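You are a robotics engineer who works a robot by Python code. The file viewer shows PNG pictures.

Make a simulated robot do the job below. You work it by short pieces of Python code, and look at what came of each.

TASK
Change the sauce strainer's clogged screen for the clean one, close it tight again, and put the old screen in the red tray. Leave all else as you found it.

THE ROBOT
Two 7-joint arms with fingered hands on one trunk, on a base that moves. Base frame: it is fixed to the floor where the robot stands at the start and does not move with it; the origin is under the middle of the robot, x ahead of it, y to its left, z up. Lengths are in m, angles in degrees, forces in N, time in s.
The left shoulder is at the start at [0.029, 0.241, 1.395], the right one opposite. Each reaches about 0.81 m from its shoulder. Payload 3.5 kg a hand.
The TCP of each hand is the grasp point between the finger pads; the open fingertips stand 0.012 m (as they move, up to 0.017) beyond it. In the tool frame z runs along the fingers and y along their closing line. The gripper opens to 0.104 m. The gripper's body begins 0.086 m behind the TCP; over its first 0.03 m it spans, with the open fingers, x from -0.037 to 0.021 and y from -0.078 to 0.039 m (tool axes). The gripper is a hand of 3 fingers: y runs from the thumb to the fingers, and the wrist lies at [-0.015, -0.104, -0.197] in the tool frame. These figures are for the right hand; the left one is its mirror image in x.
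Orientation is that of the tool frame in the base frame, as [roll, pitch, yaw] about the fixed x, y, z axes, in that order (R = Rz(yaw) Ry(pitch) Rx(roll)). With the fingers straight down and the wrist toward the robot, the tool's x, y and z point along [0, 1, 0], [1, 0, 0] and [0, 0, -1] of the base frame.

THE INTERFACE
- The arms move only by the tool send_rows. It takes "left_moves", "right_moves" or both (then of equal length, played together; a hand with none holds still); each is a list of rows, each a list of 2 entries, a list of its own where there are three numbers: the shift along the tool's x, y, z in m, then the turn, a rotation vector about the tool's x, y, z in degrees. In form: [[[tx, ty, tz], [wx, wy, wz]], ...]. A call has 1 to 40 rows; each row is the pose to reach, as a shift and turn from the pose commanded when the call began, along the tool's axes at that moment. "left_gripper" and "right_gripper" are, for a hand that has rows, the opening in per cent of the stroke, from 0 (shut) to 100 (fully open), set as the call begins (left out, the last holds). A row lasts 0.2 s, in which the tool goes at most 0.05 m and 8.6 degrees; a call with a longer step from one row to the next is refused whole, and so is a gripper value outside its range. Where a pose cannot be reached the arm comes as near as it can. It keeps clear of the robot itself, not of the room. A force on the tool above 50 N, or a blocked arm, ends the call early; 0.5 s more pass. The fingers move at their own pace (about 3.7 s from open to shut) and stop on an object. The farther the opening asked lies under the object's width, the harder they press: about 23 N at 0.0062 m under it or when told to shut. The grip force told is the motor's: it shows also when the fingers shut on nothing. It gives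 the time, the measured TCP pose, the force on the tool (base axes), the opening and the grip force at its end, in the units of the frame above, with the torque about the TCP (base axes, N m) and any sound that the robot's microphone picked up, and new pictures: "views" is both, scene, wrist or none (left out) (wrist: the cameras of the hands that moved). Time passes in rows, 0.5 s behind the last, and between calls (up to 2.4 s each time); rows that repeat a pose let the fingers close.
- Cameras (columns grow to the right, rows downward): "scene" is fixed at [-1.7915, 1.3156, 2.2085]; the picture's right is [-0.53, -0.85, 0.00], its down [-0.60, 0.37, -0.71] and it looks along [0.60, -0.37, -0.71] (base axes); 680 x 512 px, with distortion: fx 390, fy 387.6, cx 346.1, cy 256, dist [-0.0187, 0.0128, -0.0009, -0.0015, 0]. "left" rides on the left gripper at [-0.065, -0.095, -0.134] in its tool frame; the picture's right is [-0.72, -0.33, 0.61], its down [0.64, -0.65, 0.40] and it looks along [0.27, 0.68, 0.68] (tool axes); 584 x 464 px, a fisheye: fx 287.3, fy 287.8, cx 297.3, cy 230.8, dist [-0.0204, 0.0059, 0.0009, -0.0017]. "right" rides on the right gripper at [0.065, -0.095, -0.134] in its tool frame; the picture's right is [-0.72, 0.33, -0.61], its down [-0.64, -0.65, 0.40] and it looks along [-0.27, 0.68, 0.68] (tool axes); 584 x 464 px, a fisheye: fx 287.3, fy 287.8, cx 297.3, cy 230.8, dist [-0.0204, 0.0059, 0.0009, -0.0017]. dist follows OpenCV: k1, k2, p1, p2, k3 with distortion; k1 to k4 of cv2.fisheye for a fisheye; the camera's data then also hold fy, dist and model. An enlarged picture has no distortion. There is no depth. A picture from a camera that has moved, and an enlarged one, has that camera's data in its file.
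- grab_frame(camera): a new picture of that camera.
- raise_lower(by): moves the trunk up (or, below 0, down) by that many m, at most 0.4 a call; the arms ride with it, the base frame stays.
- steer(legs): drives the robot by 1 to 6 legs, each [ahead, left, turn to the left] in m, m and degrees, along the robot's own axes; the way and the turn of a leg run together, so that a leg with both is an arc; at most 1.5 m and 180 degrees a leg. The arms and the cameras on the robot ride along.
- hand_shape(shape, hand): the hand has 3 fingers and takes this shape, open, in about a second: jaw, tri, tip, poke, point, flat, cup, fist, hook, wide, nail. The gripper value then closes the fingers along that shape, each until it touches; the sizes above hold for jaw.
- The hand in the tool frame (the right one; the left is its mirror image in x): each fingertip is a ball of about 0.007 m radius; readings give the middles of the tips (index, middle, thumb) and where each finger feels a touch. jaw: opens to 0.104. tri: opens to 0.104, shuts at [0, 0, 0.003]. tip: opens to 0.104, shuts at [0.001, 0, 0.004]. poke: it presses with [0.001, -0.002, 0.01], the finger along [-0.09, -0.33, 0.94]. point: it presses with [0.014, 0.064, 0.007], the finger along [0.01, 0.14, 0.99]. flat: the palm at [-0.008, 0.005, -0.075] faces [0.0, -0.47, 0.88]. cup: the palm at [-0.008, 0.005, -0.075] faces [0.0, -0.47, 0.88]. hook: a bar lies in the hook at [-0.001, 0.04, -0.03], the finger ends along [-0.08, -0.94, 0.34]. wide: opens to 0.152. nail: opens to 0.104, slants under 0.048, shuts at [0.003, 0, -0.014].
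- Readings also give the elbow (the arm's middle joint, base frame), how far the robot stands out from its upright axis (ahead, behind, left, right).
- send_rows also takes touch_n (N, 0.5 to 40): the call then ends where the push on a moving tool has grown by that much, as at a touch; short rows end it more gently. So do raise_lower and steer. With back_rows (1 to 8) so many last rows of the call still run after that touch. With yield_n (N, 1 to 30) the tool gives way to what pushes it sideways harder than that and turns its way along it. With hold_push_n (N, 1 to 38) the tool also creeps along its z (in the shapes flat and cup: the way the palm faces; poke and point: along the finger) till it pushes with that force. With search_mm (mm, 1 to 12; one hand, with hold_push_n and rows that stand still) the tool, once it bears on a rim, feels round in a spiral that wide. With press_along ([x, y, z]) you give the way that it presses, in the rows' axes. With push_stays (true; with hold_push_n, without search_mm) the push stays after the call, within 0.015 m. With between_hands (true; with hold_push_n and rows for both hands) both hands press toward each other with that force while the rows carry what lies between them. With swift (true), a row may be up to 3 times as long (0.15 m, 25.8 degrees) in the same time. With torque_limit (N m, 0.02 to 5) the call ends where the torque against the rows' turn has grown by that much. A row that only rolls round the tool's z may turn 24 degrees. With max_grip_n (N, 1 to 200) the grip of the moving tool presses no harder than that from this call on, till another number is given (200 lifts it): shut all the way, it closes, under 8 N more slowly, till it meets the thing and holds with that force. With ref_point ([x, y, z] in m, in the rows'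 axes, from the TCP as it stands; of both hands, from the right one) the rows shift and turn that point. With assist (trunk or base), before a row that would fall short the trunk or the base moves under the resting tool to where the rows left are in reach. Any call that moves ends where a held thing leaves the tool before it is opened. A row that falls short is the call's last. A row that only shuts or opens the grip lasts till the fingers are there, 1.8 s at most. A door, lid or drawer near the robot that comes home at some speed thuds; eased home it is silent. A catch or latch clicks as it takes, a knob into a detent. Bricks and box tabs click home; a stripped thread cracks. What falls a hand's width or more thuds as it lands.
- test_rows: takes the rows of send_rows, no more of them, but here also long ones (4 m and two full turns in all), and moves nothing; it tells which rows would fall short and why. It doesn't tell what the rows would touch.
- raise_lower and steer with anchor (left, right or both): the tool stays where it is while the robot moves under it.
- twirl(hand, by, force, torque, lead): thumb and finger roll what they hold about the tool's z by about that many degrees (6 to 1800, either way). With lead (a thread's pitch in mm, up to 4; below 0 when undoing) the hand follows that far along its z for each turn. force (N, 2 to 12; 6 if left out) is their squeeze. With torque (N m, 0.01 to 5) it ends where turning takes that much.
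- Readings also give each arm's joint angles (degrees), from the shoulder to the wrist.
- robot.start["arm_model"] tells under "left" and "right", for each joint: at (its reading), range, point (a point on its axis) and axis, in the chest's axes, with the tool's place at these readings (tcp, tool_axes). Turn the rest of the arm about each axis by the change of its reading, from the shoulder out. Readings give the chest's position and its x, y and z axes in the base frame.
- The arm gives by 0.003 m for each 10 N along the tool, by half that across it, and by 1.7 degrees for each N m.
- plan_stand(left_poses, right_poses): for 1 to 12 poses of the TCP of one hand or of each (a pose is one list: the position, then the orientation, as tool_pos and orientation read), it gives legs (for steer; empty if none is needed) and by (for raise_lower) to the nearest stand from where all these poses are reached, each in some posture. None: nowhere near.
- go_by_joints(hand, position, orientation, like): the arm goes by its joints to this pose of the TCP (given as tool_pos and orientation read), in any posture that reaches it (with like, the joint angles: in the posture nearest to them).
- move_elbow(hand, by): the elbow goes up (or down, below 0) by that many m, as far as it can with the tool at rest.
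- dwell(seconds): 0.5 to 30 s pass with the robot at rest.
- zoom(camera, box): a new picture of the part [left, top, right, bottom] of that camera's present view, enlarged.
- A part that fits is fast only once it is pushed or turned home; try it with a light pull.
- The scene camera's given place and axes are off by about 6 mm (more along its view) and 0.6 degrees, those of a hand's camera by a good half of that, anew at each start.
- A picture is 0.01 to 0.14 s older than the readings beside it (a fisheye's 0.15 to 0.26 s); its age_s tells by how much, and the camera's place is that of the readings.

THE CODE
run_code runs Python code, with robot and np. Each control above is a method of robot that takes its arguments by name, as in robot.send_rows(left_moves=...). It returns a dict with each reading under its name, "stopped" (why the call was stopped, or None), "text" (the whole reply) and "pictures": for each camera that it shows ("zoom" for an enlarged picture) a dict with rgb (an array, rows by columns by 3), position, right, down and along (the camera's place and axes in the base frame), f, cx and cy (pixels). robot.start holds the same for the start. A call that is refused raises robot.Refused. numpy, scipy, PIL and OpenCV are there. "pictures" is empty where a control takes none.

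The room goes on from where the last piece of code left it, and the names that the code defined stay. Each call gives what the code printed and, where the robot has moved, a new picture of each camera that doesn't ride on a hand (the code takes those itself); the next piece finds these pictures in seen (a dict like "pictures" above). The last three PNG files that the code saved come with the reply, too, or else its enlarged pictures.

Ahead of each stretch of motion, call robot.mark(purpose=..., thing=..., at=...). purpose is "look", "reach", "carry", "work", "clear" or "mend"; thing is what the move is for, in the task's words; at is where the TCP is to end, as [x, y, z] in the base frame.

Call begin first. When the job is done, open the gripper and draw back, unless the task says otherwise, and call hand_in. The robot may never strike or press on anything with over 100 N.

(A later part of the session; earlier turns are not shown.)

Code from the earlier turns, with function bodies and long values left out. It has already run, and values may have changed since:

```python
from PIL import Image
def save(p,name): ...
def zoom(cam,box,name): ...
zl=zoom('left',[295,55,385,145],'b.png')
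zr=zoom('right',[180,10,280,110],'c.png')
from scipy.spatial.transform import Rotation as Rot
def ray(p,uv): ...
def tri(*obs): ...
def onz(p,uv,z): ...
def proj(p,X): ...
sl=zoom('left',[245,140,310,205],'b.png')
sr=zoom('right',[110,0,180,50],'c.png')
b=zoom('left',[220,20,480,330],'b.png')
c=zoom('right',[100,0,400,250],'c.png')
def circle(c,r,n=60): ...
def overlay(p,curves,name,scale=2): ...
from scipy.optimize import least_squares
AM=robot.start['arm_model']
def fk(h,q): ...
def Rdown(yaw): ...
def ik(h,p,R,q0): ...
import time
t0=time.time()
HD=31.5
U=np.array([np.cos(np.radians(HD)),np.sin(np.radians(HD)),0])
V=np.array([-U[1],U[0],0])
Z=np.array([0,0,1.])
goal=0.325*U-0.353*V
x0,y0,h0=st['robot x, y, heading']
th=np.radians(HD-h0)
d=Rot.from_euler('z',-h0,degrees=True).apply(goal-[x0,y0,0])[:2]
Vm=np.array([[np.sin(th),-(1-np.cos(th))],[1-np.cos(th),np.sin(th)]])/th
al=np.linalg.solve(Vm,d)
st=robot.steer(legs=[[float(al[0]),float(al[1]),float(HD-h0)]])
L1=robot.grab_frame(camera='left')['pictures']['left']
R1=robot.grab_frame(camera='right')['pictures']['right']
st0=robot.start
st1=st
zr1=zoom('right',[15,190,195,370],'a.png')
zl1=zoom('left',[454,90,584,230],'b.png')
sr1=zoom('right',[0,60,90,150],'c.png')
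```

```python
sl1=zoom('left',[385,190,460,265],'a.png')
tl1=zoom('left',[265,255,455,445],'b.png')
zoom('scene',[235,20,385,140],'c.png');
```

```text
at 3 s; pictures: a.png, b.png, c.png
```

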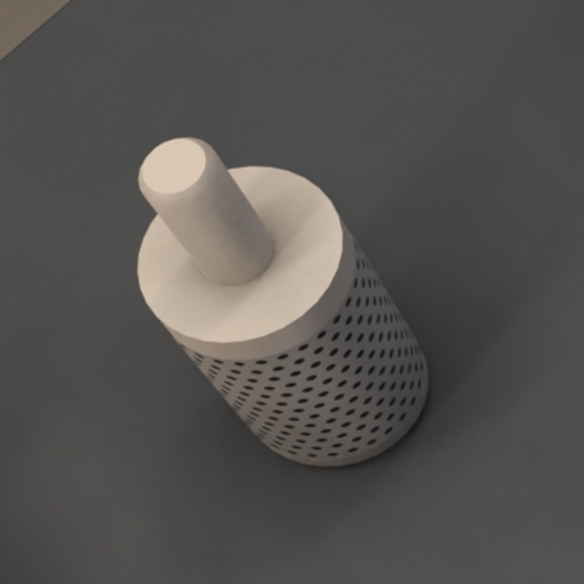

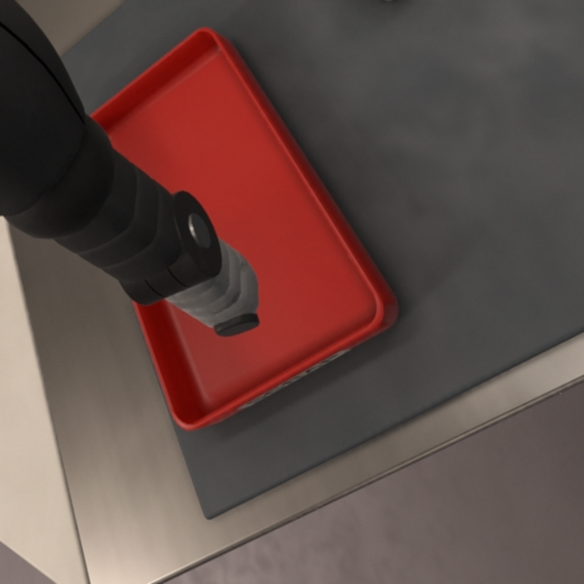

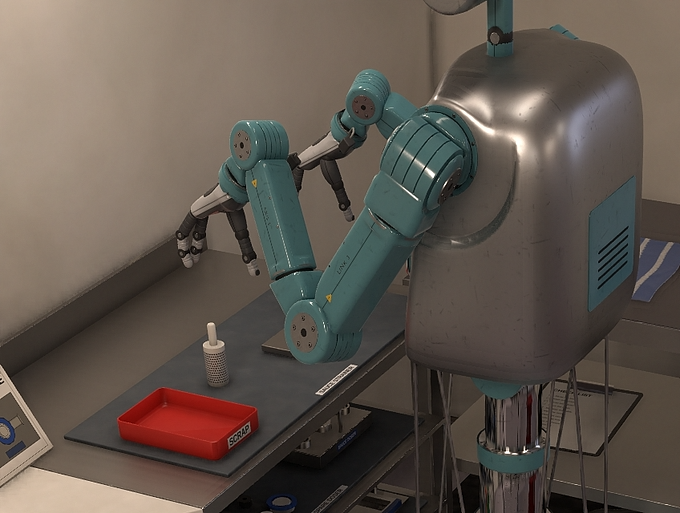

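```python
def corr(p,e):
    q=dict(p); M=np.stack([p['right'],p['down'],p['along']],1)
    q['position']=np.array(p['position'])+M@e[:3]
    M=M@Rot.from_rotvec(e[3:]).as_matrix()
    q['right'],q['down'],q['along']=M.T; return q
OBS=[('cap','left',zl,(135,145)),('cap','right',zr,(421,163)),('cap','right',zr1,(431,155)),('cap','left',zl1,(404,387)),
('FL','left',zl,(309,498)),('FL','right',zr,(157,357)),('FL','right',zr1,(158,229)),('FL','left',zl1,(341,577)),
('BL','left',zl,(131,510)),('BL','right',zr,(178,235)),('BL','right',zr1,(371,100)),('BL','left',zl1,(236,523)),
('FR','left',zl,(452,200)),('FR','right',zr,(443,521)),('FR','right',zr1,(459,388)),('FR','left',zl1,(543,451)),
('stem','left',sl,(146,178)),('stem','right',sr,(336,26)),('stem','right',sr1,(146,371)),('stem','left',sl1,(174,166)),
('scr','left',sl,(237,254)),('scr','right',sr,(327,149)),('scr','right',sr1,(180,438)),('scr','left',sl1,(240,254)),
('lab','left',b,(297,275)),('lab','right',c,(266,329)),('lab','right',zr1,(28,396))]
def bundle(OBS):
    names=sorted({o[0] for o in OBS})
    X0=[tri(*[(o[2],o[3]) for o in OBS if o[0]==n])[0] for n in names]
    def f(x):
        E={'left':x[:6],'right':x[6:12]}; P=dict(zip(names,x[12:].reshape(-1,3))); r=[]
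        for n,h,p,uv in OBS:
            cc,d=ray(corr(p,E[h]),uv); w=P[n]-cc; L=np.linalg.norm(w)
            r+=list((w-d*(w@d))/(0.0003+0.001*L))
        for h in E: r+=list(E[h][:3]/0.0025)+list(E[h][3:]/np.radians(0.3))
        return np.array(r)
    s=least_squares(f,np.r_[np.zeros(12),np.ravel(X0)],loss='soft_l1',f_scale=2,x_scale=0.001)
    C=np.linalg.inv(s.jac.T@s.jac); sd=np.sqrt(np.diag(C))
    E={'left':s.x[:6],'right':s.x[6:12]}; P=dict(zip(names,s.x[12:].reshape(-1,3)))
    for h in E: print(h,E[h][:3]*1000,np.degrees(E[h][3:]))
    for i,n in enumerate(names): print(n,P[n],sd[12+3*i:15+3*i])
    print(np.linalg.norm(s.fun[:-12].reshape(-1,3),axis=1).round(1))
    return E,P
OBS=OBS[:-3]
E,P=bundle(OBS)
for n,uv in dict(BR=(207,24),FR=(388,322),FL=(180,434)).items(): 
    X=onz(corr(tl1,E['left']),uv,0.94); print(n,X,X@U,X@V)
print(onz(corr(zr1,E['right']),(570,239),P['FL'][2]))
```

```text
left [-0.3158 -0.8928  2.0717] [ 0.5771 -0.3571 -0.0618]
right [ 0.4248  0.5436 -1.0955] [-0.1985 -0.1699 -0.059 ]
BL [0.9488 0.0925 0.9265] [0.002  0.002  0.0025]
FL [0.8583 0.0354 0.9254] [0.002  0.002  0.0024]
FR [ 0.9414 -0.0971  0.9253] [0.0023 0.0025 0.0025]
cap [ 0.9448 -0.0019  1.0471] [0.002  0.0021 0.0023]
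scr [0.8799 0.2152 0.982 ] [0.0017 0.0016 0.0024]
stem [0.8799 0.2153 1.0178] [0.0017 0.0016 0.0023]
[0.5 1.  0.9 0.9 1.3 0.6 0.2 1.1 0.5 0.5 0.  0.2 0.6 0.  0.1 0.6 0.3 0.9
 1.2 0.9 0.5 0.7 0.7 0.3]
BR [0.8541 0.3388 0.94  ] 0.9052497215238426 -0.15741612087680643
FR [0.6819 0.2335 0.94  ] 0.7034367124769967 -0.15724591059638954
FL [0.6111 0.3504 0.94  ] 0.704189410783459 -0.020535011810234063
[ 1.0321 -0.0394  0.9254]
at 3 s; pictures: none, as the robot has not moved
```

```python
from scipy.spatial.transform import Slerp
from scipy.interpolate import CubicSpline, PchipInterpolator
def pose(h,s=None):
    s=s or st
    return np.array(s[h+'_tool_pos']),Rot.from_euler('xyz',s[h+'_orientation'],degrees=True).as_matrix()
def RD(yaw): return Rdown(HD+yaw)
def yaw_of(h): return (st[h+'_orientation'][2]-90-HD+180)%360-180
def path(h,pts,R1=None,step=0.03,astep=7.0,n=None,rad=0.03,rfrac=(0,1),start=None):
    """rounded polyline from present pose through pts, eased; returns rows"""
    p0,R0=start or pose(h); R1=R0 if R1 is None else R1
    W=[p0]+[np.array(p,float) for p in pts]; Q=[W[0]]
    for i in range(1,len(W)-1):
        a,b_,c_=W[i-1],W[i],W[i+1]
        r1=min(rad,np.linalg.norm(b_-a)/2); r2=min(rad,np.linalg.norm(c_-b_)/2)
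        s=b_+(a-b_)/np.linalg.norm(a-b_)*r1; e=b_+(c_-b_)/np.linalg.norm(c_-b_)*r2
        for t in np.linspace(0,1,12): Q.append((1-t)**2*s+2*t*(1-t)*b_+t*t*e)
    Q.append(W[-1]); Q=np.array(Q); S=np.r_[0,np.cumsum(np.linalg.norm(np.diff(Q,axis=0),axis=1)+1e-9)]
    rv=Rot.from_matrix(R0.T@R1).as_rotvec(degrees=True); ang=np.linalg.norm(rv)
    if n is None: n=int(max(2,np.ceil(1.25*S[-1]/step),np.ceil(1.25*ang/astep/(rfrac[1]-rfrac[0]))))
    def ease(t,a=0.2):
        v=1/(1-a)
        return v*t*t/(2*a) if t<a else (1-v*(1-t)**2/(2*a) if t>1-a else v*(t-a/2))
    rows=[]
    for k in range(1,n+1):
        f=ease(k/n); p=np.array([np.interp(f*S[-1],S,Q[:,j]) for j in range(3)])
        g=np.clip((f-rfrac[0])/(rfrac[1]-rfrac[0]),0,1)
        rows.append([[float(v) for v in R0.T@(p-p0)],[float(v) for v in rv*g]])
    return rows
def brief(h,s=None):
    s=s or st
    print('t',s['t'],'stopped',s['stopped'])
    other='left' if h=='right' else 'right'
    for l in s['text'].split('\n'):
        if not l.startswith((other,'t:','trunk','stands','chest','robot x')): print('  ',l)
def send(h,rows,grip=None,show=True,**kw):
    global st
    a={h+'_moves':rows}
    if grip is not None: a[h+'_gripper']=grip
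    st=robot.send_rows(**a,**kw)
    if show: brief(h)
    return st
def mark(p,t,at): robot.mark(purpose=p,thing=t,at=[float(v) for v in at])
AX=np.array([0.945,-0.002,0])
p0,R0=pose('right')
def rel(p,R): return [[float(v) for v in R0.T@(p-p0)],[float(v) for v in Rot.from_matrix(R0.T@R).as_rotvec(degrees=True)]]
for y0,y1 in ((-45,105),(-60,120),(-30,150)):
    rows=[rel(AX+1.07*Z,RD(y0)),rel(AX+1.011*Z,RD(y0))]+[rel(AX+1.011*Z,RD(y)) for y in np.arange(y0+15,y1+1,15)]+[rel(AX+1.011*Z,RD(y)) for y in np.arange(y1-15,y0-1,-15)]
    print(y0,y1,robot.test_rows(right_moves=rows)['text'])
pc=corr(zr1,E['right'])
overlay(pc,[circle(AX+z*Z,r) for z,r in ((1.047,0.0115),(1.044,0.015),(1.018,0.029),(1.018,0.017),(0.998,0.029),(0.9254,0.0225))],'a.png',3)
Image.open('a.png').crop((900,300,1600,950)).save('a.png')
```

```text
-45 105 every row is in reach
right fingertips at the last pose, as now bent (base frame): [[1.002, -0.01, 1.007], [0.999, -0.026, 1.006], [0.887, 0.012, 1.008]]
-60 120 every row is in reach
right fingertips at the last pose, as now bent (base frame): [[0.998, -0.024, 1.007], [0.991, -0.04, 1.006], [0.893, 0.026, 1.008]]
-30 150 every row is in reach
right fingertips at the last pose, as now bent (base frame): [[1.002, 0.006, 1.007], [1.004, -0.011, 1.006], [0.886, -0.003, 1.008]]
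at 3 s; pictures: scene, a.png
```

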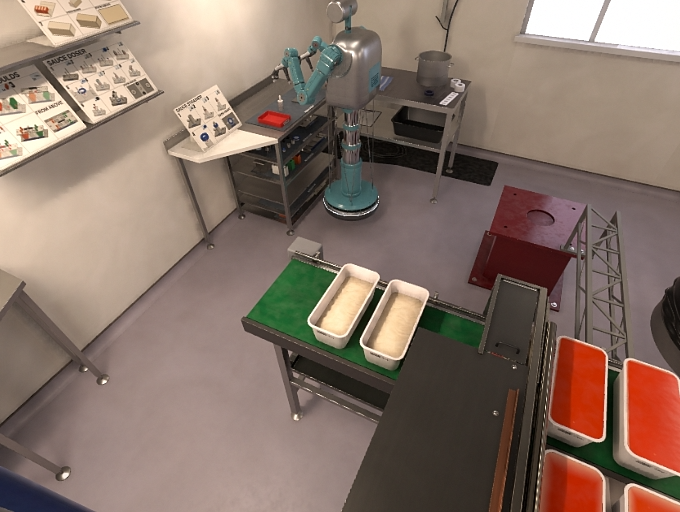

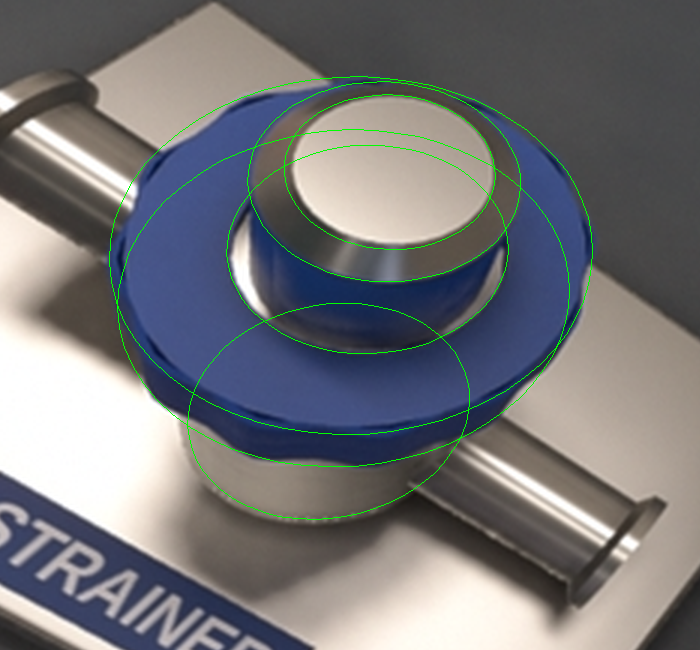

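```python
mark('reach',"strainer's blue nut",AX+1.012*Z)
send('right',path('right',[AX+1.09*Z,AX+1.05*Z],RD(-45)),grip=78)
R2=robot.grab_frame(camera='right')['pictures']['right']; save(R2,'a.png')
def zoomat(cam,X,half,name):
    p=robot.grab_frame(camera=cam)['pictures'][cam]
    uv=proj(corr(p,E[cam]) if cam in E else p,X)[0]; H,W=p['rgb'].shape[:2]
    u=np.clip(uv[0],half,W-half); v=np.clip(uv[1],half,H-half)
    return zoom(cam,[int(u-half),int(v-half),int(u+half),int(v+half)],name)
zr2=zoomat('right',AX+0.97*Z,85,'b.png')
zl2=zoomat('left',AX+1.02*Z,40,'c.png')
```

```text
t 5.2 stopped None
   right_tool_pos: [0.944, -0.0022, 1.0483]
   right_orientation: [-180.0, 0.0, 76.4]
   right_contact_force: [-0.4, 0.7, 0.6]
   right_moment: [-0.03, 0.0, 0.02]
   right_finger_gap: 0.0802
   right_grip_force: 0.1
   right_shape: jaw
   right_fingertips: [[0.006, 0.0475, 0.0046], [-0.0108, 0.0472, 0.004], [0.0003, -0.0475, 0.0031]]
   right_joint angles: [29.3, 2.2, -33.5, 96.8, -20.3, -108.8, 67.9]
   right_elbow: [0.742, -0.2291, 1.1383]
   right joints allow a turn about the tool's z of: [20.0, -210.0]
at 5 s; pictures: scene, a.png, b.png, c.png
```

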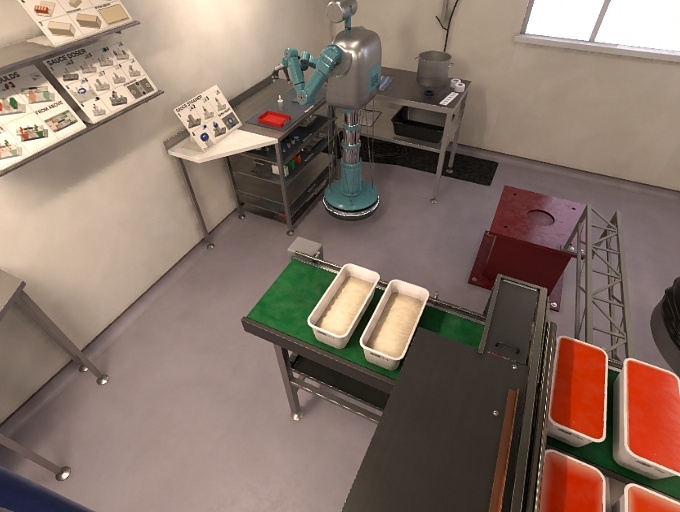

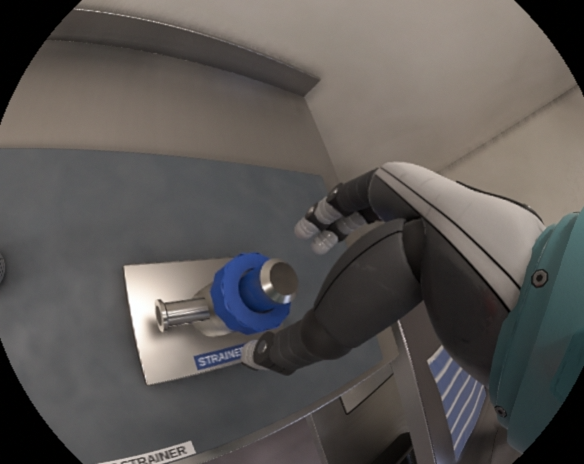

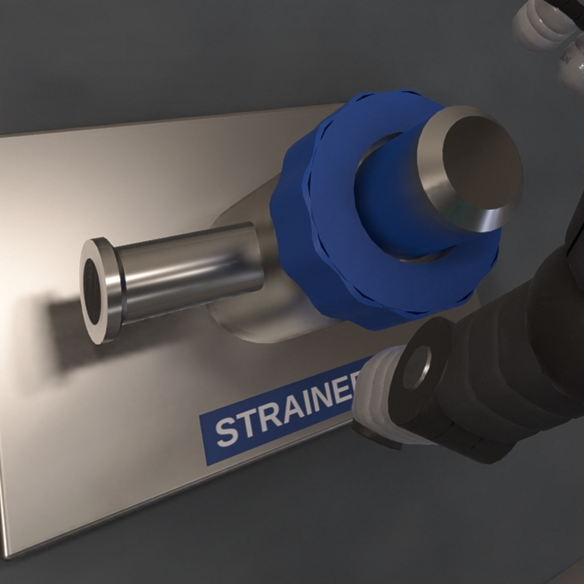

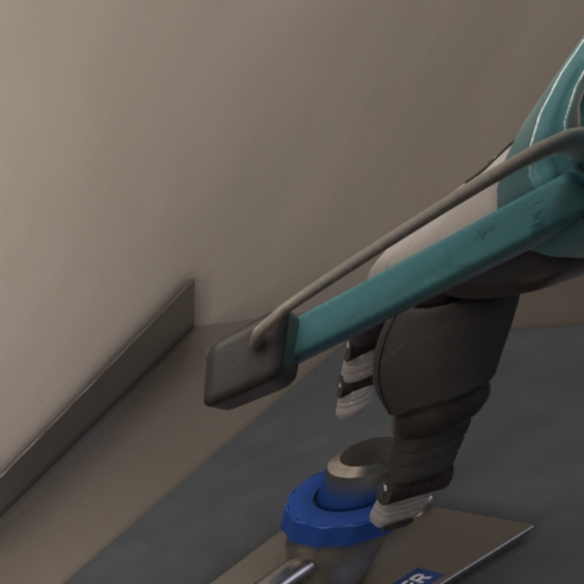

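```python
OBS+=[('cap','right',zr2,(482.5,163)),('FL','right',zr2,(7,555)),('BL','right',R2,(123.5,265.5))]
E,P=bundle(OBS)
AX=P['cap']*[1,1,0]; zc=P['cap'][2]
overlay(corr(zr2,E['right']),[circle(AX+(zc+z)*Z,r) for z,r in ((0,0.011),(-0.004,0.0148),(-0.029,0.029),(-0.029,0.017),(-0.049,0.029),(-0.1217,0.0235))],'a.png',2)
```

```text
left [ 0.3253 -2.2128  2.9722] [ 0.567  -0.2999 -0.2849]
right [3.5001 0.3865 0.6806] [-0.1625 -0.0895 -0.3441]
BL [0.9524 0.0916 0.9248] [0.0009 0.0007 0.0024]
FL [0.8621 0.0342 0.9235] [0.001  0.0007 0.0023]
FR [ 0.9457 -0.0991  0.9241] [0.0011 0.001  0.0025]
cap [ 0.9484 -0.0028  1.0463] [0.0007 0.0008 0.0022]
scr [0.8828 0.2149 0.9802] [0.0009 0.0008 0.0023]
stem [0.8827 0.215  1.0163] [0.0009 0.0008 0.0023]
[0.4 0.9 1.1 1.  1.1 0.6 0.9 1.1 0.5 0.6 0.2 0.  0.5 0.3 0.4 0.8 0.2 0.9
 1.1 1.  0.4 0.8 0.6 0.4 0.3 0.9 0.3]
at 5 s; pictures: a.png
```

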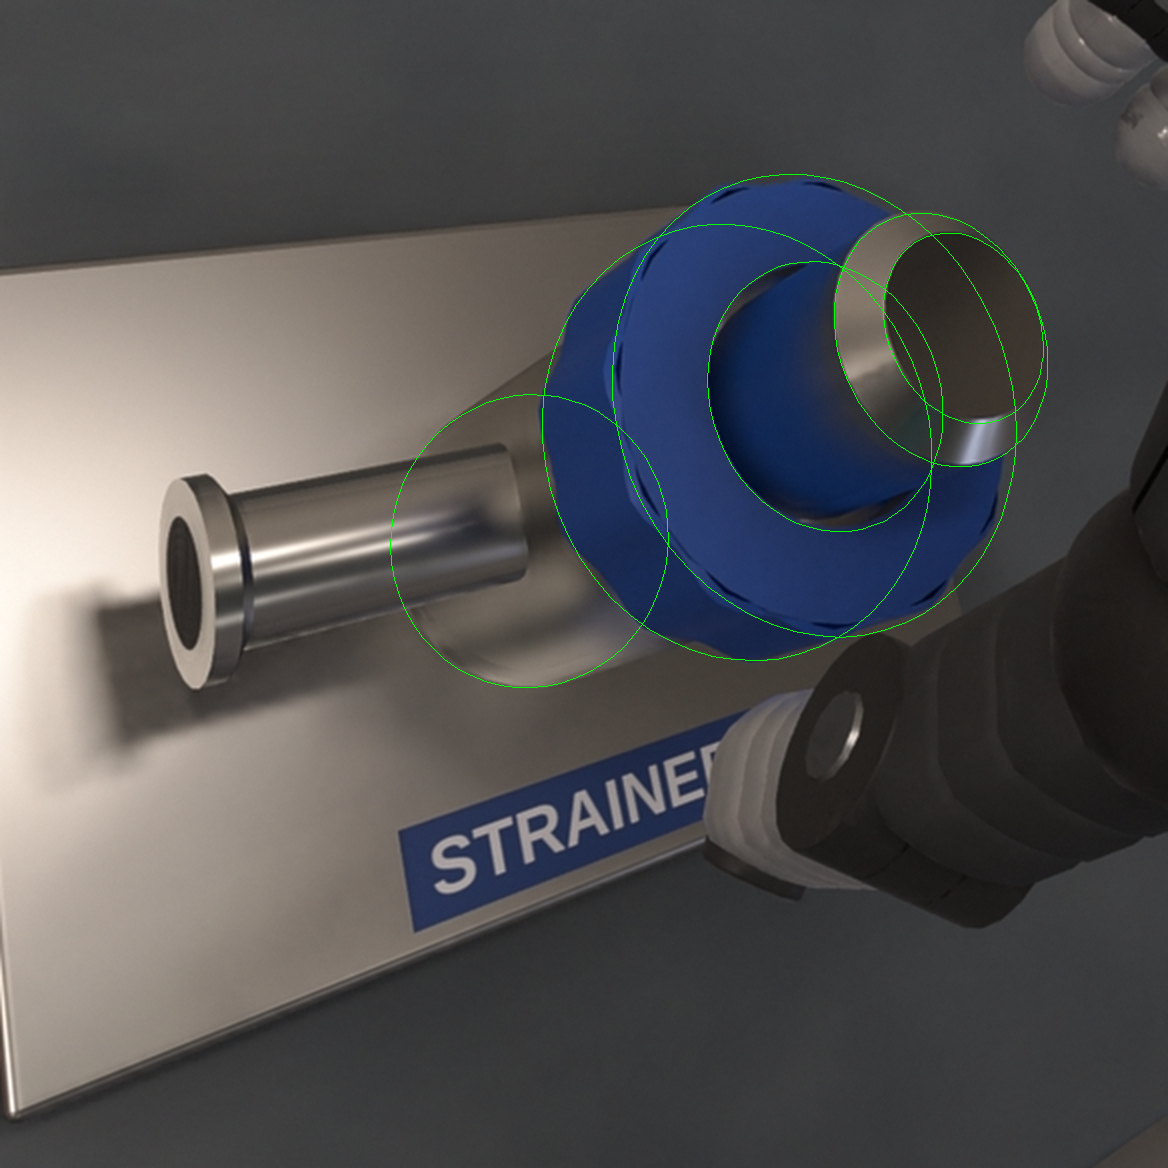

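```python
def ball(p,c,r):
    d=c-p['position']; d/=np.linalg.norm(d); a=np.cross(d,[0.3,0.2,1]); a/=np.linalg.norm(a); b_=np.cross(d,a)
    t=np.linspace(0,2*np.pi,41); return c+r*(np.outer(np.cos(t),a)+np.outer(np.sin(t),b_))
def tips(h,s=None):
    s=s or st; p,R=pose(h,s); return [p+R@np.array(t) for t in s[h+'_fingertips']]
st2=st
for h,box,nm in (('right',[205,190,395,380],'a.png'),('left',[205,195,405,400],'b.png')):
    z=zoom(h,box,nm); pc=corr(z,E[h])
    overlay(pc,[ball(pc,t,0.007) for t in tips(h)],nm,2)
    globals()['tipz_'+h]=z
```

```text
at 5 s; pictures: a.png, b.png
```

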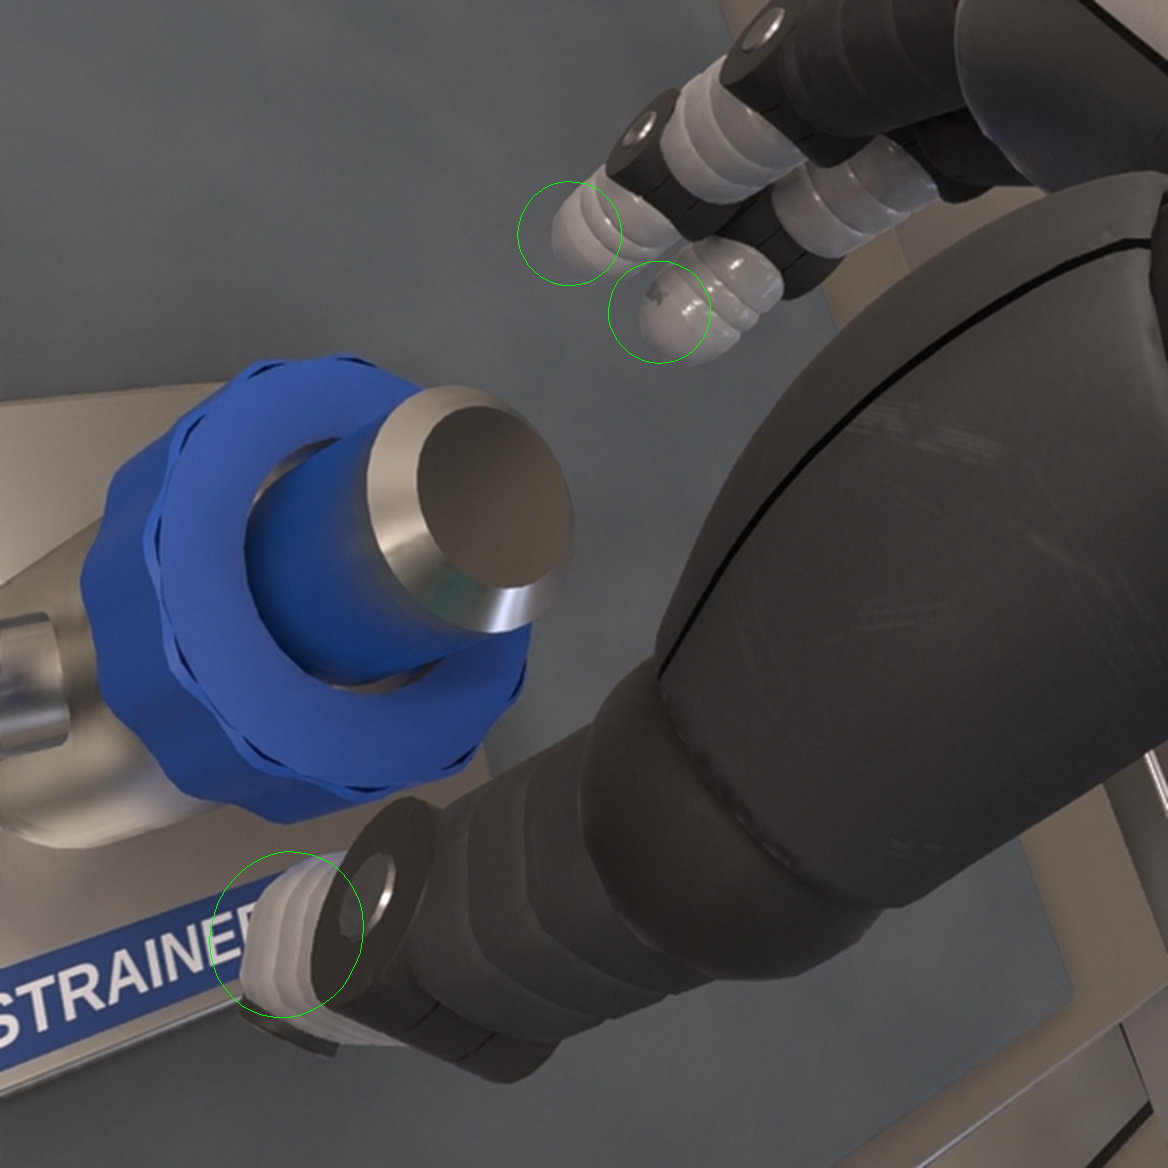

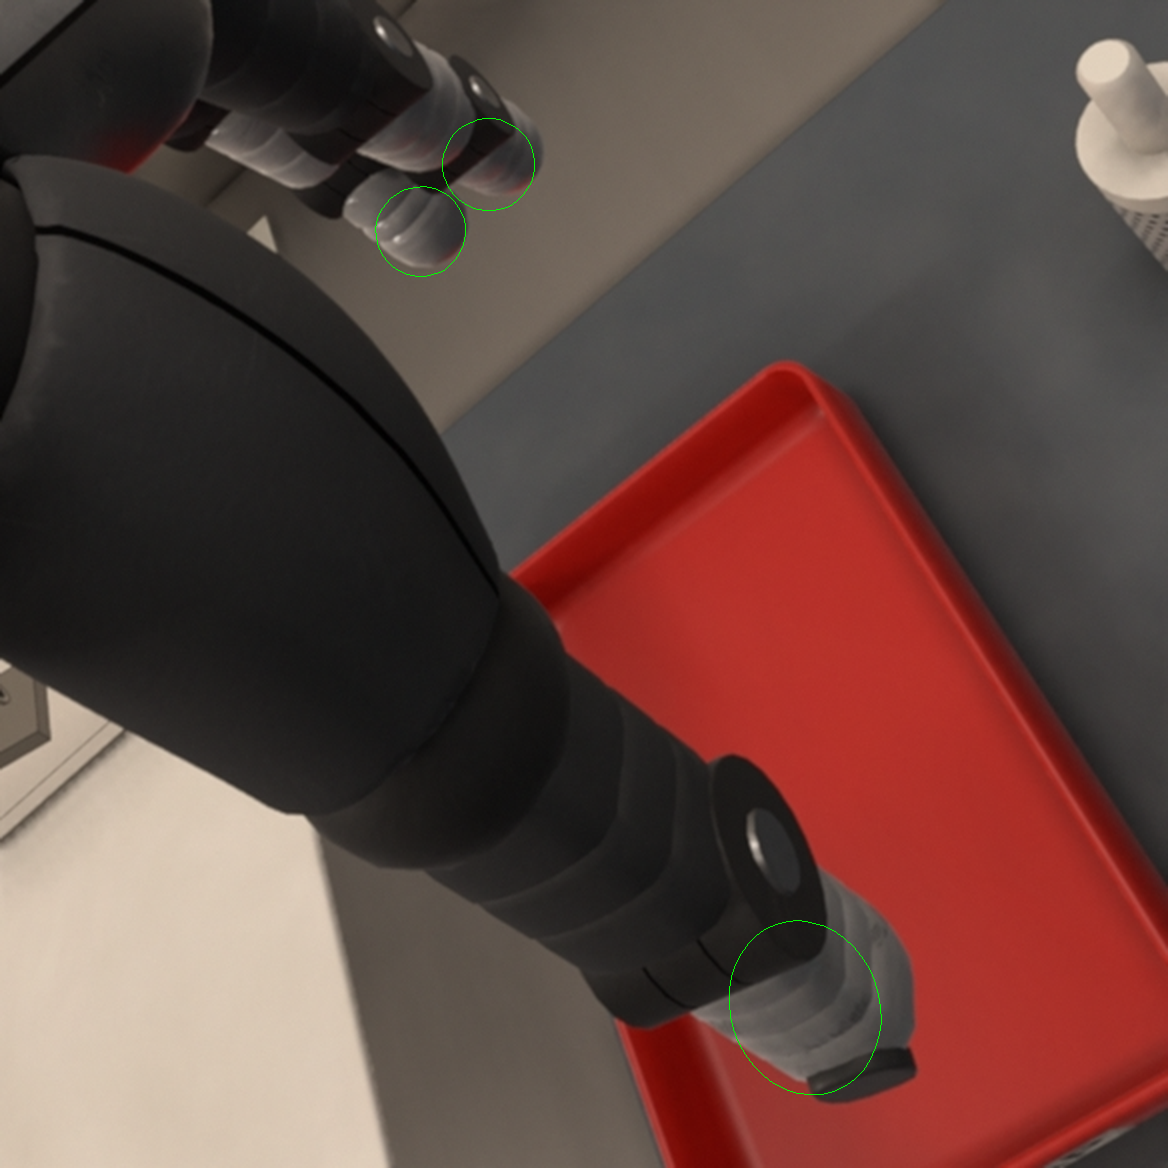

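```python
TIP=[('right',tipz_right,(300,115.5),tips('right',st2)[0],0.0008),('right',tipz_right,(345,156.5),tips('right',st2)[1],0.0008),('right',tipz_right,(159,470),tips('right',st2)[2],0.002),
('left',tipz_left,(248.5,75),tips('left',st2)[0],0.0008),('left',tipz_left,(210.5,111),tips('left',st2)[1],0.0008),('left',tipz_left,(419,492),tips('left',st2)[2],0.002)]
def bundle(OBS,TIP,sp=0.0007,sa=0.07):
    names=sorted({o[0] for o in OBS}); key=lambda p:tuple(np.round(p['position'],4))
    views=list(dict.fromkeys(key(o[2]) for o in OBS)); nv=len(views)
    X0=[tri(*[(o[2],o[3]) for o in OBS if o[0]==n])[0] for n in names]
    pre=[]
    for n,h,p,uv in OBS:
        M=np.stack([p['right'],p['down'],p['along']],1); pre.append((names.index(n),h,M,np.array(p['position']),np.linalg.solve(M,ray(p,uv)[1]),views.index(key(p))))
    def f(x):
        E={'left':x[:6],'right':x[6:12]}; D=x[12:12+6*nv].reshape(-1,6); P=x[12+6*nv:].reshape(-1,3); r=[]
        for i,h,M,c0,dc,v in pre:
            cc=c0+M@E[h][:3]+D[v,:3]; d=M@(dc+np.cross(E[h][3:]+D[v,3:],dc)); d/=np.linalg.norm(d)
            w=P[i]-cc; L=np.linalg.norm(w)
            r+=list((w-d*(w@d))/(0.0002+0.0008*L))
        for h,p,uv,X,sg in TIP:
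            cc,d=ray(corr(p,E[h]),uv); w=X-cc; r+=list((w-d*(w@d))/sg)
        for h in E: r+=list(E[h][:3]/0.0022)+list(E[h][3:]/np.radians(0.3))
        r+=list(D[:,:3].ravel()/sp)+list(D[:,3:].ravel()/np.radians(sa))
        return np.array(r)
    s=least_squares(f,np.r_[np.zeros(12+6*nv),np.ravel(X0)],loss='soft_l1',f_scale=2,x_scale=0.001)
    C=np.linalg.inv(s.jac.T@s.jac); sd=np.sqrt(np.diag(C)); o=12+6*nv
    E={'left':s.x[:6],'right':s.x[6:12]}; P=dict(zip(names,s.x[o:].reshape(-1,3)))
    for h in E: print(h,E[h][:3]*1000,np.degrees(E[h][3:]))
    for i,n in enumerate(names): print(n,P[n],sd[o+3*i:o+3+3*i])
    print(np.linalg.norm(s.fun[:3*(len(OBS)+len(TIP))].reshape(-1,3),axis=1).round(1))
    print((s.x[12:o].reshape(-1,6)[:,:3]*1000).round(1))
    return E,P
E,P=bundle(OBS,TIP)
for h,p,s in (('right',zr,st0),('right',zr1,st1),('right',zr2,st2),('left',zl,st0),('left',zl1,st1),('left',zl2,st2)):
    pp,RR=pose(h,s); print(h,RR.T@(p['position']-pp),RR.T@p['along'],pp)
```

```text
left [-0.862  -0.8803  5.4996] [ 0.4427 -0.232  -0.2089]
right [-0.4848  0.6796  0.5446] [-0.093  -0.0377 -0.2299]
BL [0.9511 0.0942 0.9232] [0.0011 0.0008 0.0015]
FL [0.8608 0.037  0.9218] [0.001  0.0008 0.0013]
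FR [ 0.9441 -0.0961  0.9224] [0.0011 0.0009 0.0014]
cap [ 0.947  -0.0002  1.0444] [0.001  0.0007 0.0011]
scr [0.8815 0.2172 0.9788] [0.0011 0.0008 0.0014]
stem [0.8814 0.2173 1.0148] [0.0011 0.0008 0.0014]
[0.2 1.1 0.9 0.8 1.1 0.6 1.2 1.6 0.5 0.6 0.6 0.5 0.7 0.2 0.4 0.9 0.3 0.7
 1.  1.1 0.2 0.5 0.3 0.3 0.3 1.3 0.3 0.5 0.8 0.6 0.7 0.8 1.1]
[[ 0.2 -0.   0.2]
 [-0.4 -0.1 -0.2]
 [ 0.7  0.5  0. ]
 [ 0.2  0.  -0.4]
 [-0.6 -0.5  0.4]]
right [ 0.0642 -0.0959 -0.135 ] [-0.2697  0.684   0.6777] [ 0.5109 -0.2555  1.1001]
right [ 0.0659 -0.0974 -0.1329] [-0.2694  0.685   0.6769] [ 1.0265 -0.0816  1.1009]
right [ 0.0641 -0.0946 -0.1333] [-0.2682  0.6837  0.6786] [ 0.944  -0.0022  1.0483]
left [-0.0649 -0.097  -0.1347] [0.2693 0.6825 0.6795] [0.4442 0.164  1.1639]
left [-0.0644 -0.0942 -0.1345] [0.2699 0.683  0.6787] [0.747  0.2402 1.1644]
left [-0.0644 -0.0941 -0.1342] [0.2695 0.6836 0.6784] [0.7486 0.2403 1.1639]
at 5 s; pictures: none, as the robot has not moved
```

```python
AX=np.array([0.9472,-0.0003,0]); ZN=1.0095
mark('reach',"strainer's blue nut",AX+ZN*Z)
send('right',path('right',[AX+ZN*Z],RD(-45),step=0.015),grip=72,show=False)
HOLD=[[[0,0,0],[0,0,0]]]
print(st['right_tool_pos'],st['right_contact_force'])
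send('right',HOLD,grip=0)
z=zoom('right',[205,190,395,380],'a.png')
zl3=zoom('left',[490,110,584,230],'b.png')
```

```text
[0.948, -0.0002, 1.0101] [-0.6, 0.1, -0.1]
t 8.7 stopped None
   right_tool_pos: [0.9483, -0.0005, 1.0101]
   right_orientation: [-179.9, 0.0, 76.5]
   right_contact_force: [2.4, -0.6, -0.3]
   right_mean force: [0.78, -0.41, -0.2]
   right_moment: [0.03, 0.06, 0.02]
   right_finger_gap: 0.0481
   right_grip_force: 22.8
   right_shape: jaw
   right_fingertips: [[0.0065, 0.0335, 0.0043], [-0.0111, 0.0317, 0.005], [0.0005, -0.032, 0.0034]]
   right_touch: [[0.0059, 0.0303, 0.0039], [-0.0095, 0.0277, 0.0046], [-0.0001, -0.0271, 0.0029]]
   right_joint angles: [27.0, 2.2, -33.6, 91.6, -20.8, -102.2, 70.6]
   right_elbow: [0.7367, -0.238, 1.1298]
   right joints allow a turn about the tool's z of: [40.0, -190.0]
at 9 s; pictures: scene, a.png, b.png
```

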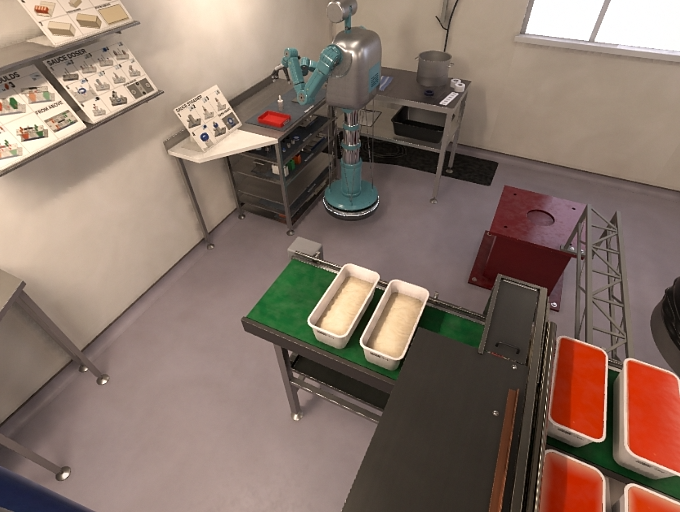

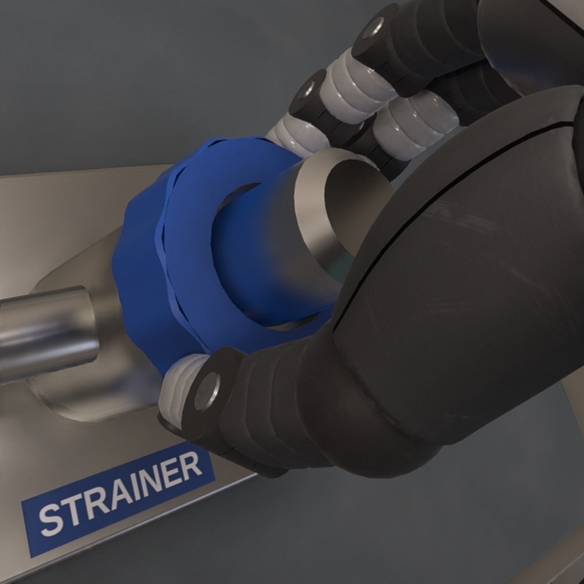

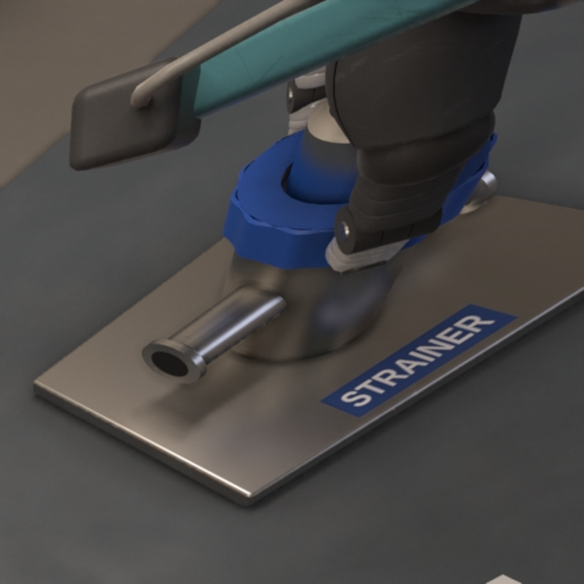

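```python
def turnrows(deg,dz=0,astep=15,n=None,dxy=(0,0)):
    # deg>0: counter-clockwise seen from above ; dz>0: up
    n=n or int(np.ceil(abs(deg)/astep))+1
    w=np.ones(n); 
    if n>2: w[0]=w[-1]=0.5
    f=np.cumsum(w)/w.sum()
    return [[[float(dxy[0]*k),float(dxy[1]*k),float(-dz*k)],[0,0,float(-deg*k)]] for k in f]
zg0=z; stg0=st
mark('work',"strainer's blue nut",AX+ZN*Z)
send('right',turnrows(30,0.0002,astep=6),torque_limit=1.6)
z=zoom('right',[205,190,395,380],'a.png')
zl4=zoom('left',[490,110,584,230],'b.png')
```

```text
t 10.3 stopped None
   right_tool_pos: [0.9485, -0.0006, 1.0103]
   right_orientation: [-179.8, 0.2, 106.5]
   right_contact_force: [2.4, -2.6, 0.3]
   right_moment: [0.04, 0.04, -0.05]
   right_finger_gap: 0.0478
   right_grip_force: 23.5
   right_shape: jaw
   right_fingertips: [[0.0049, 0.0332, 0.0039], [-0.0122, 0.0331, 0.0039], [0.0005, -0.032, 0.0034]]
   right_touch: [[0.0045, 0.03, 0.0035], [-0.0097, 0.0297, 0.0035], [0.0007, -0.0266, 0.0022]]
   right_joint angles: [25.4, 14.5, -36.5, 101.1, -3.0, -88.7, 50.9]
   right_elbow: [0.7623, -0.2976, 1.1324]
   right joints allow a turn about the tool's z of: [70.0, -160.0]
at 10 s; pictures: scene, a.png, b.png
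```

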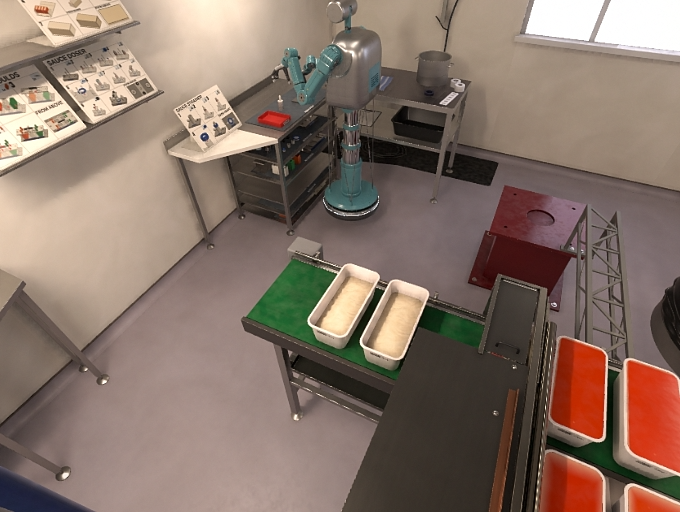

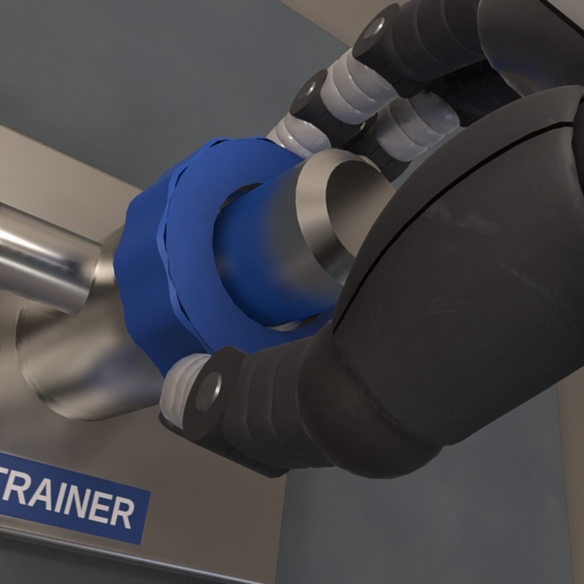

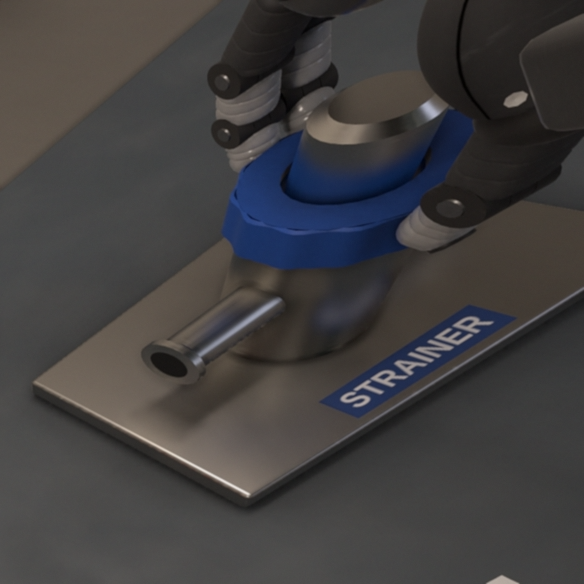

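```python
p,R=pose('right'); dxy=(R.T@np.array([0.0003,-0.0003,0]))[:2]
send('right',turnrows(150,0.0015,astep=15,dxy=dxy),torque_limit=1.0)
z=zoom('right',[205,190,395,380],'a.png'); zg1=z; stg1=st
zl5=zoom('left',[490,110,584,230],'b.png')
```

```text
t 13.0 stopped None
   right_tool_pos: [0.9505, 0.0017, 1.0116]
   right_orientation: [-179.9, 0.4, -103.6]
   right_contact_force: [2.6, -0.9, -0.7]
   right_moment: [-0.06, -0.07, -0.04]
   right_finger_gap: 0.0475
   right_grip_force: 22.8
   right_shape: jaw
   right_fingertips: [[0.0052, 0.0339, 0.0037], [-0.012, 0.0308, 0.0041], [0.0003, -0.0329, 0.0025]]
   right_touch: [[0.005, 0.0285, 0.0039], [-0.009, 0.0273, 0.0035], [-0.0002, -0.0293, 0.003]]
   right_joint angles: [63.7, 9.9, -55.3, 32.7, 84.3, -98.5, -117.6]
   right_elbow: [0.8574, -0.2013, 1.2708]
   right joints allow a turn about the tool's z of: [220.0, -10.0]
at 13 s; pictures: scene, a.png, b.png
```

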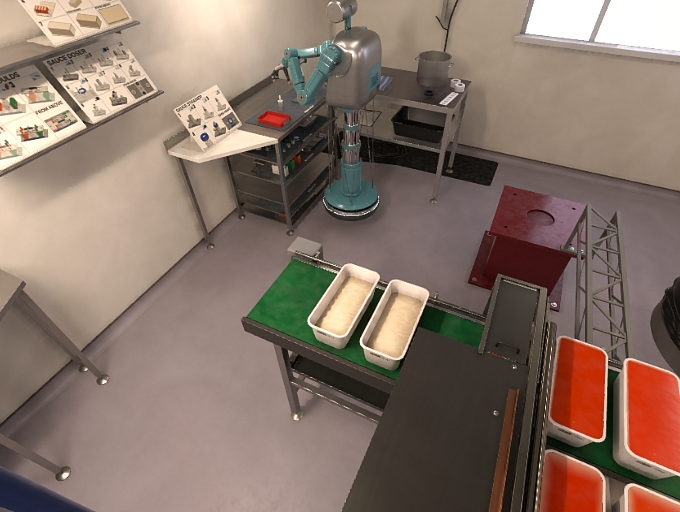

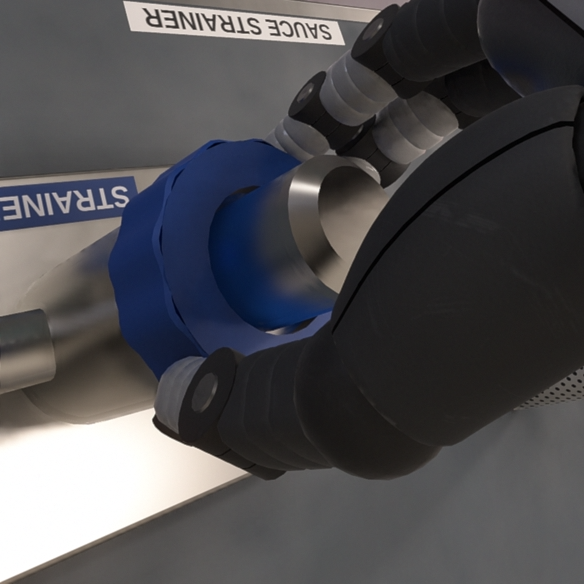

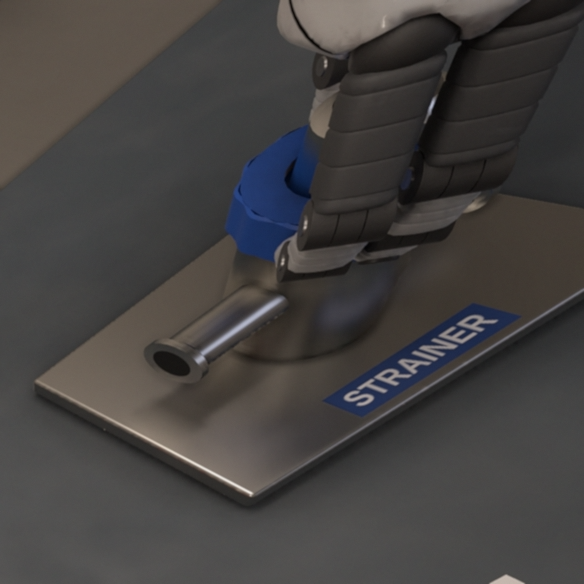

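```python
def short(h):
    print('t',st['t'],st['stopped'],'pos',st[h+'_tool_pos'],'rp',st[h+'_orientation'][:2],'yaw',round(yaw_of(h),1),'F',st[h+'_contact_force'],st.get(h+'_mean force'),'M',st[h+'_moment'],'gap',st[h+'_finger_gap'],st[h+'_grip_force'],[l for l in st['text'].split('\n') if not l.startswith(('left','right','t:','trunk','stands','chest','robot x'))])
mark('work',"strainer's blue nut",AX+(ZN+0.003)*Z)
send('right',HOLD+turnrows(-180,0,astep=20),grip=68,show=False); short('right')
send('right',HOLD+turnrows(180,0.0025,astep=16),grip=30,show=False,torque_limit=1.0); short('right')
z=zoom('right',[205,190,395,380],'a.png'); zg2=z; stg2=st
zl6=zoom('left',[490,110,584,230],'b.png')
```

```text
t 17.5 None pos [0.9472, -0.0006, 1.0127] rp [179.8, -0.1] yaw -45.0 F [0.0, 0.1, 0.0] None M [0.02, 0.01, -0.03] gap 0.0712 0.1 []
t 21.4 None pos [0.9486, -0.0002, 1.0144] rp [-180.0, 0.1] yaw 135.2 F [2.8, 1.0, -3.1] None M [-0.01, -0.04, -0.03] gap 0.0469 23.4 []
at 21 s; pictures: scene, a.png, b.png
```

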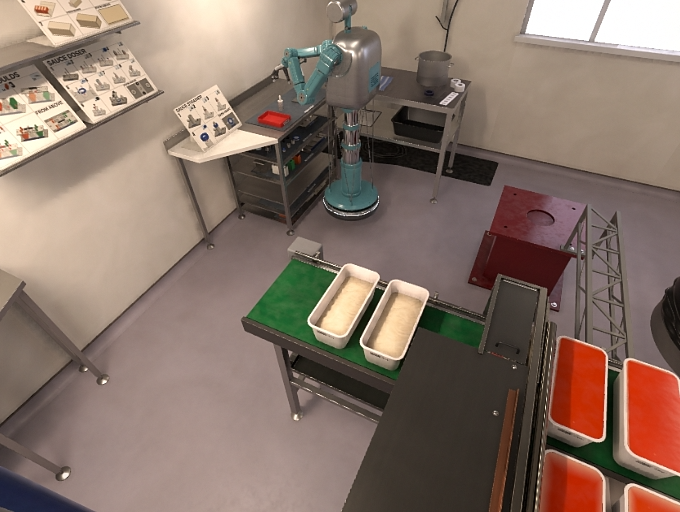

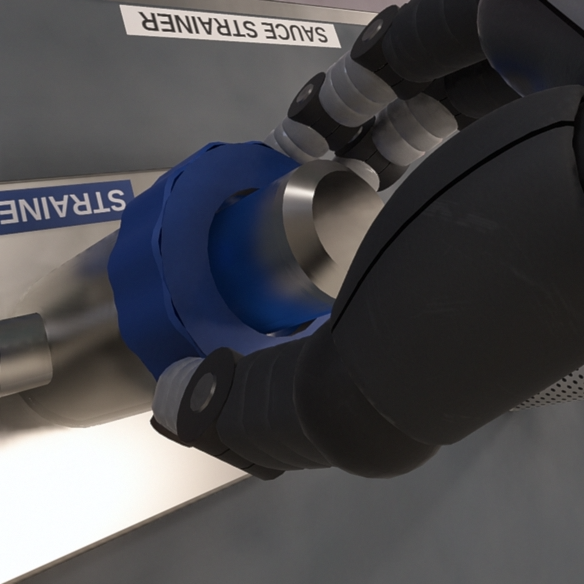

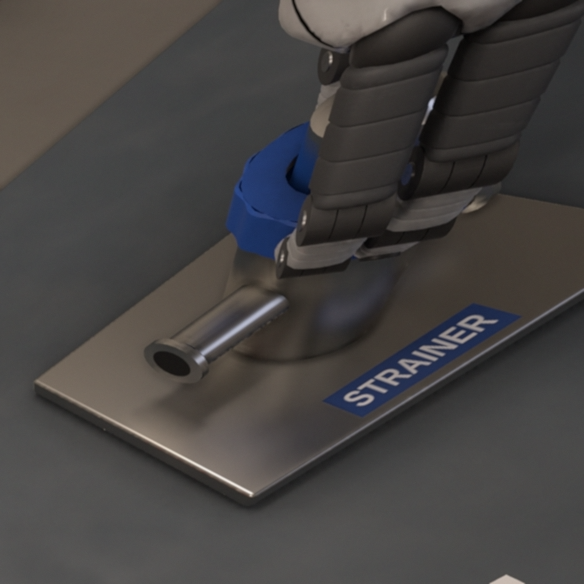

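```python
mark('work',"strainer's blue nut",AX+(ZN+0.005)*Z)
p,R=pose('right'); dxy=(R.T@np.array([0.0003,0,0]))[:2]
send('right',HOLD+turnrows(-180,-0.0013,astep=20,dxy=dxy),grip=68,show=False); short('right')
send('right',HOLD+turnrows(180,0.0028,astep=16),grip=30,show=False,torque_limit=1.0); short('right')
z=zoom('right',[205,190,395,380],'a.png'); zg3=z; stg3=st
zl7=zoom('left',[490,110,584,230],'b.png')
```

```text
t 25.8 None pos [0.9479, -0.0008, 1.0135] rp [180.0, -0.2] yaw -45.1 F [0.7, 0.0, -0.4] None M [-0.01, 0.01, 0.03] gap 0.0702 0.1 []
t 29.6 None pos [0.9499, 0.0009, 1.0137] rp [-180.0, 0.2] yaw 134.8 F [3.8, 1.9, -1.0] None M [0.01, -0.01, -0.02] gap 0.0465 22.7 []
at 30 s; pictures: scene, a.png, b.png
```

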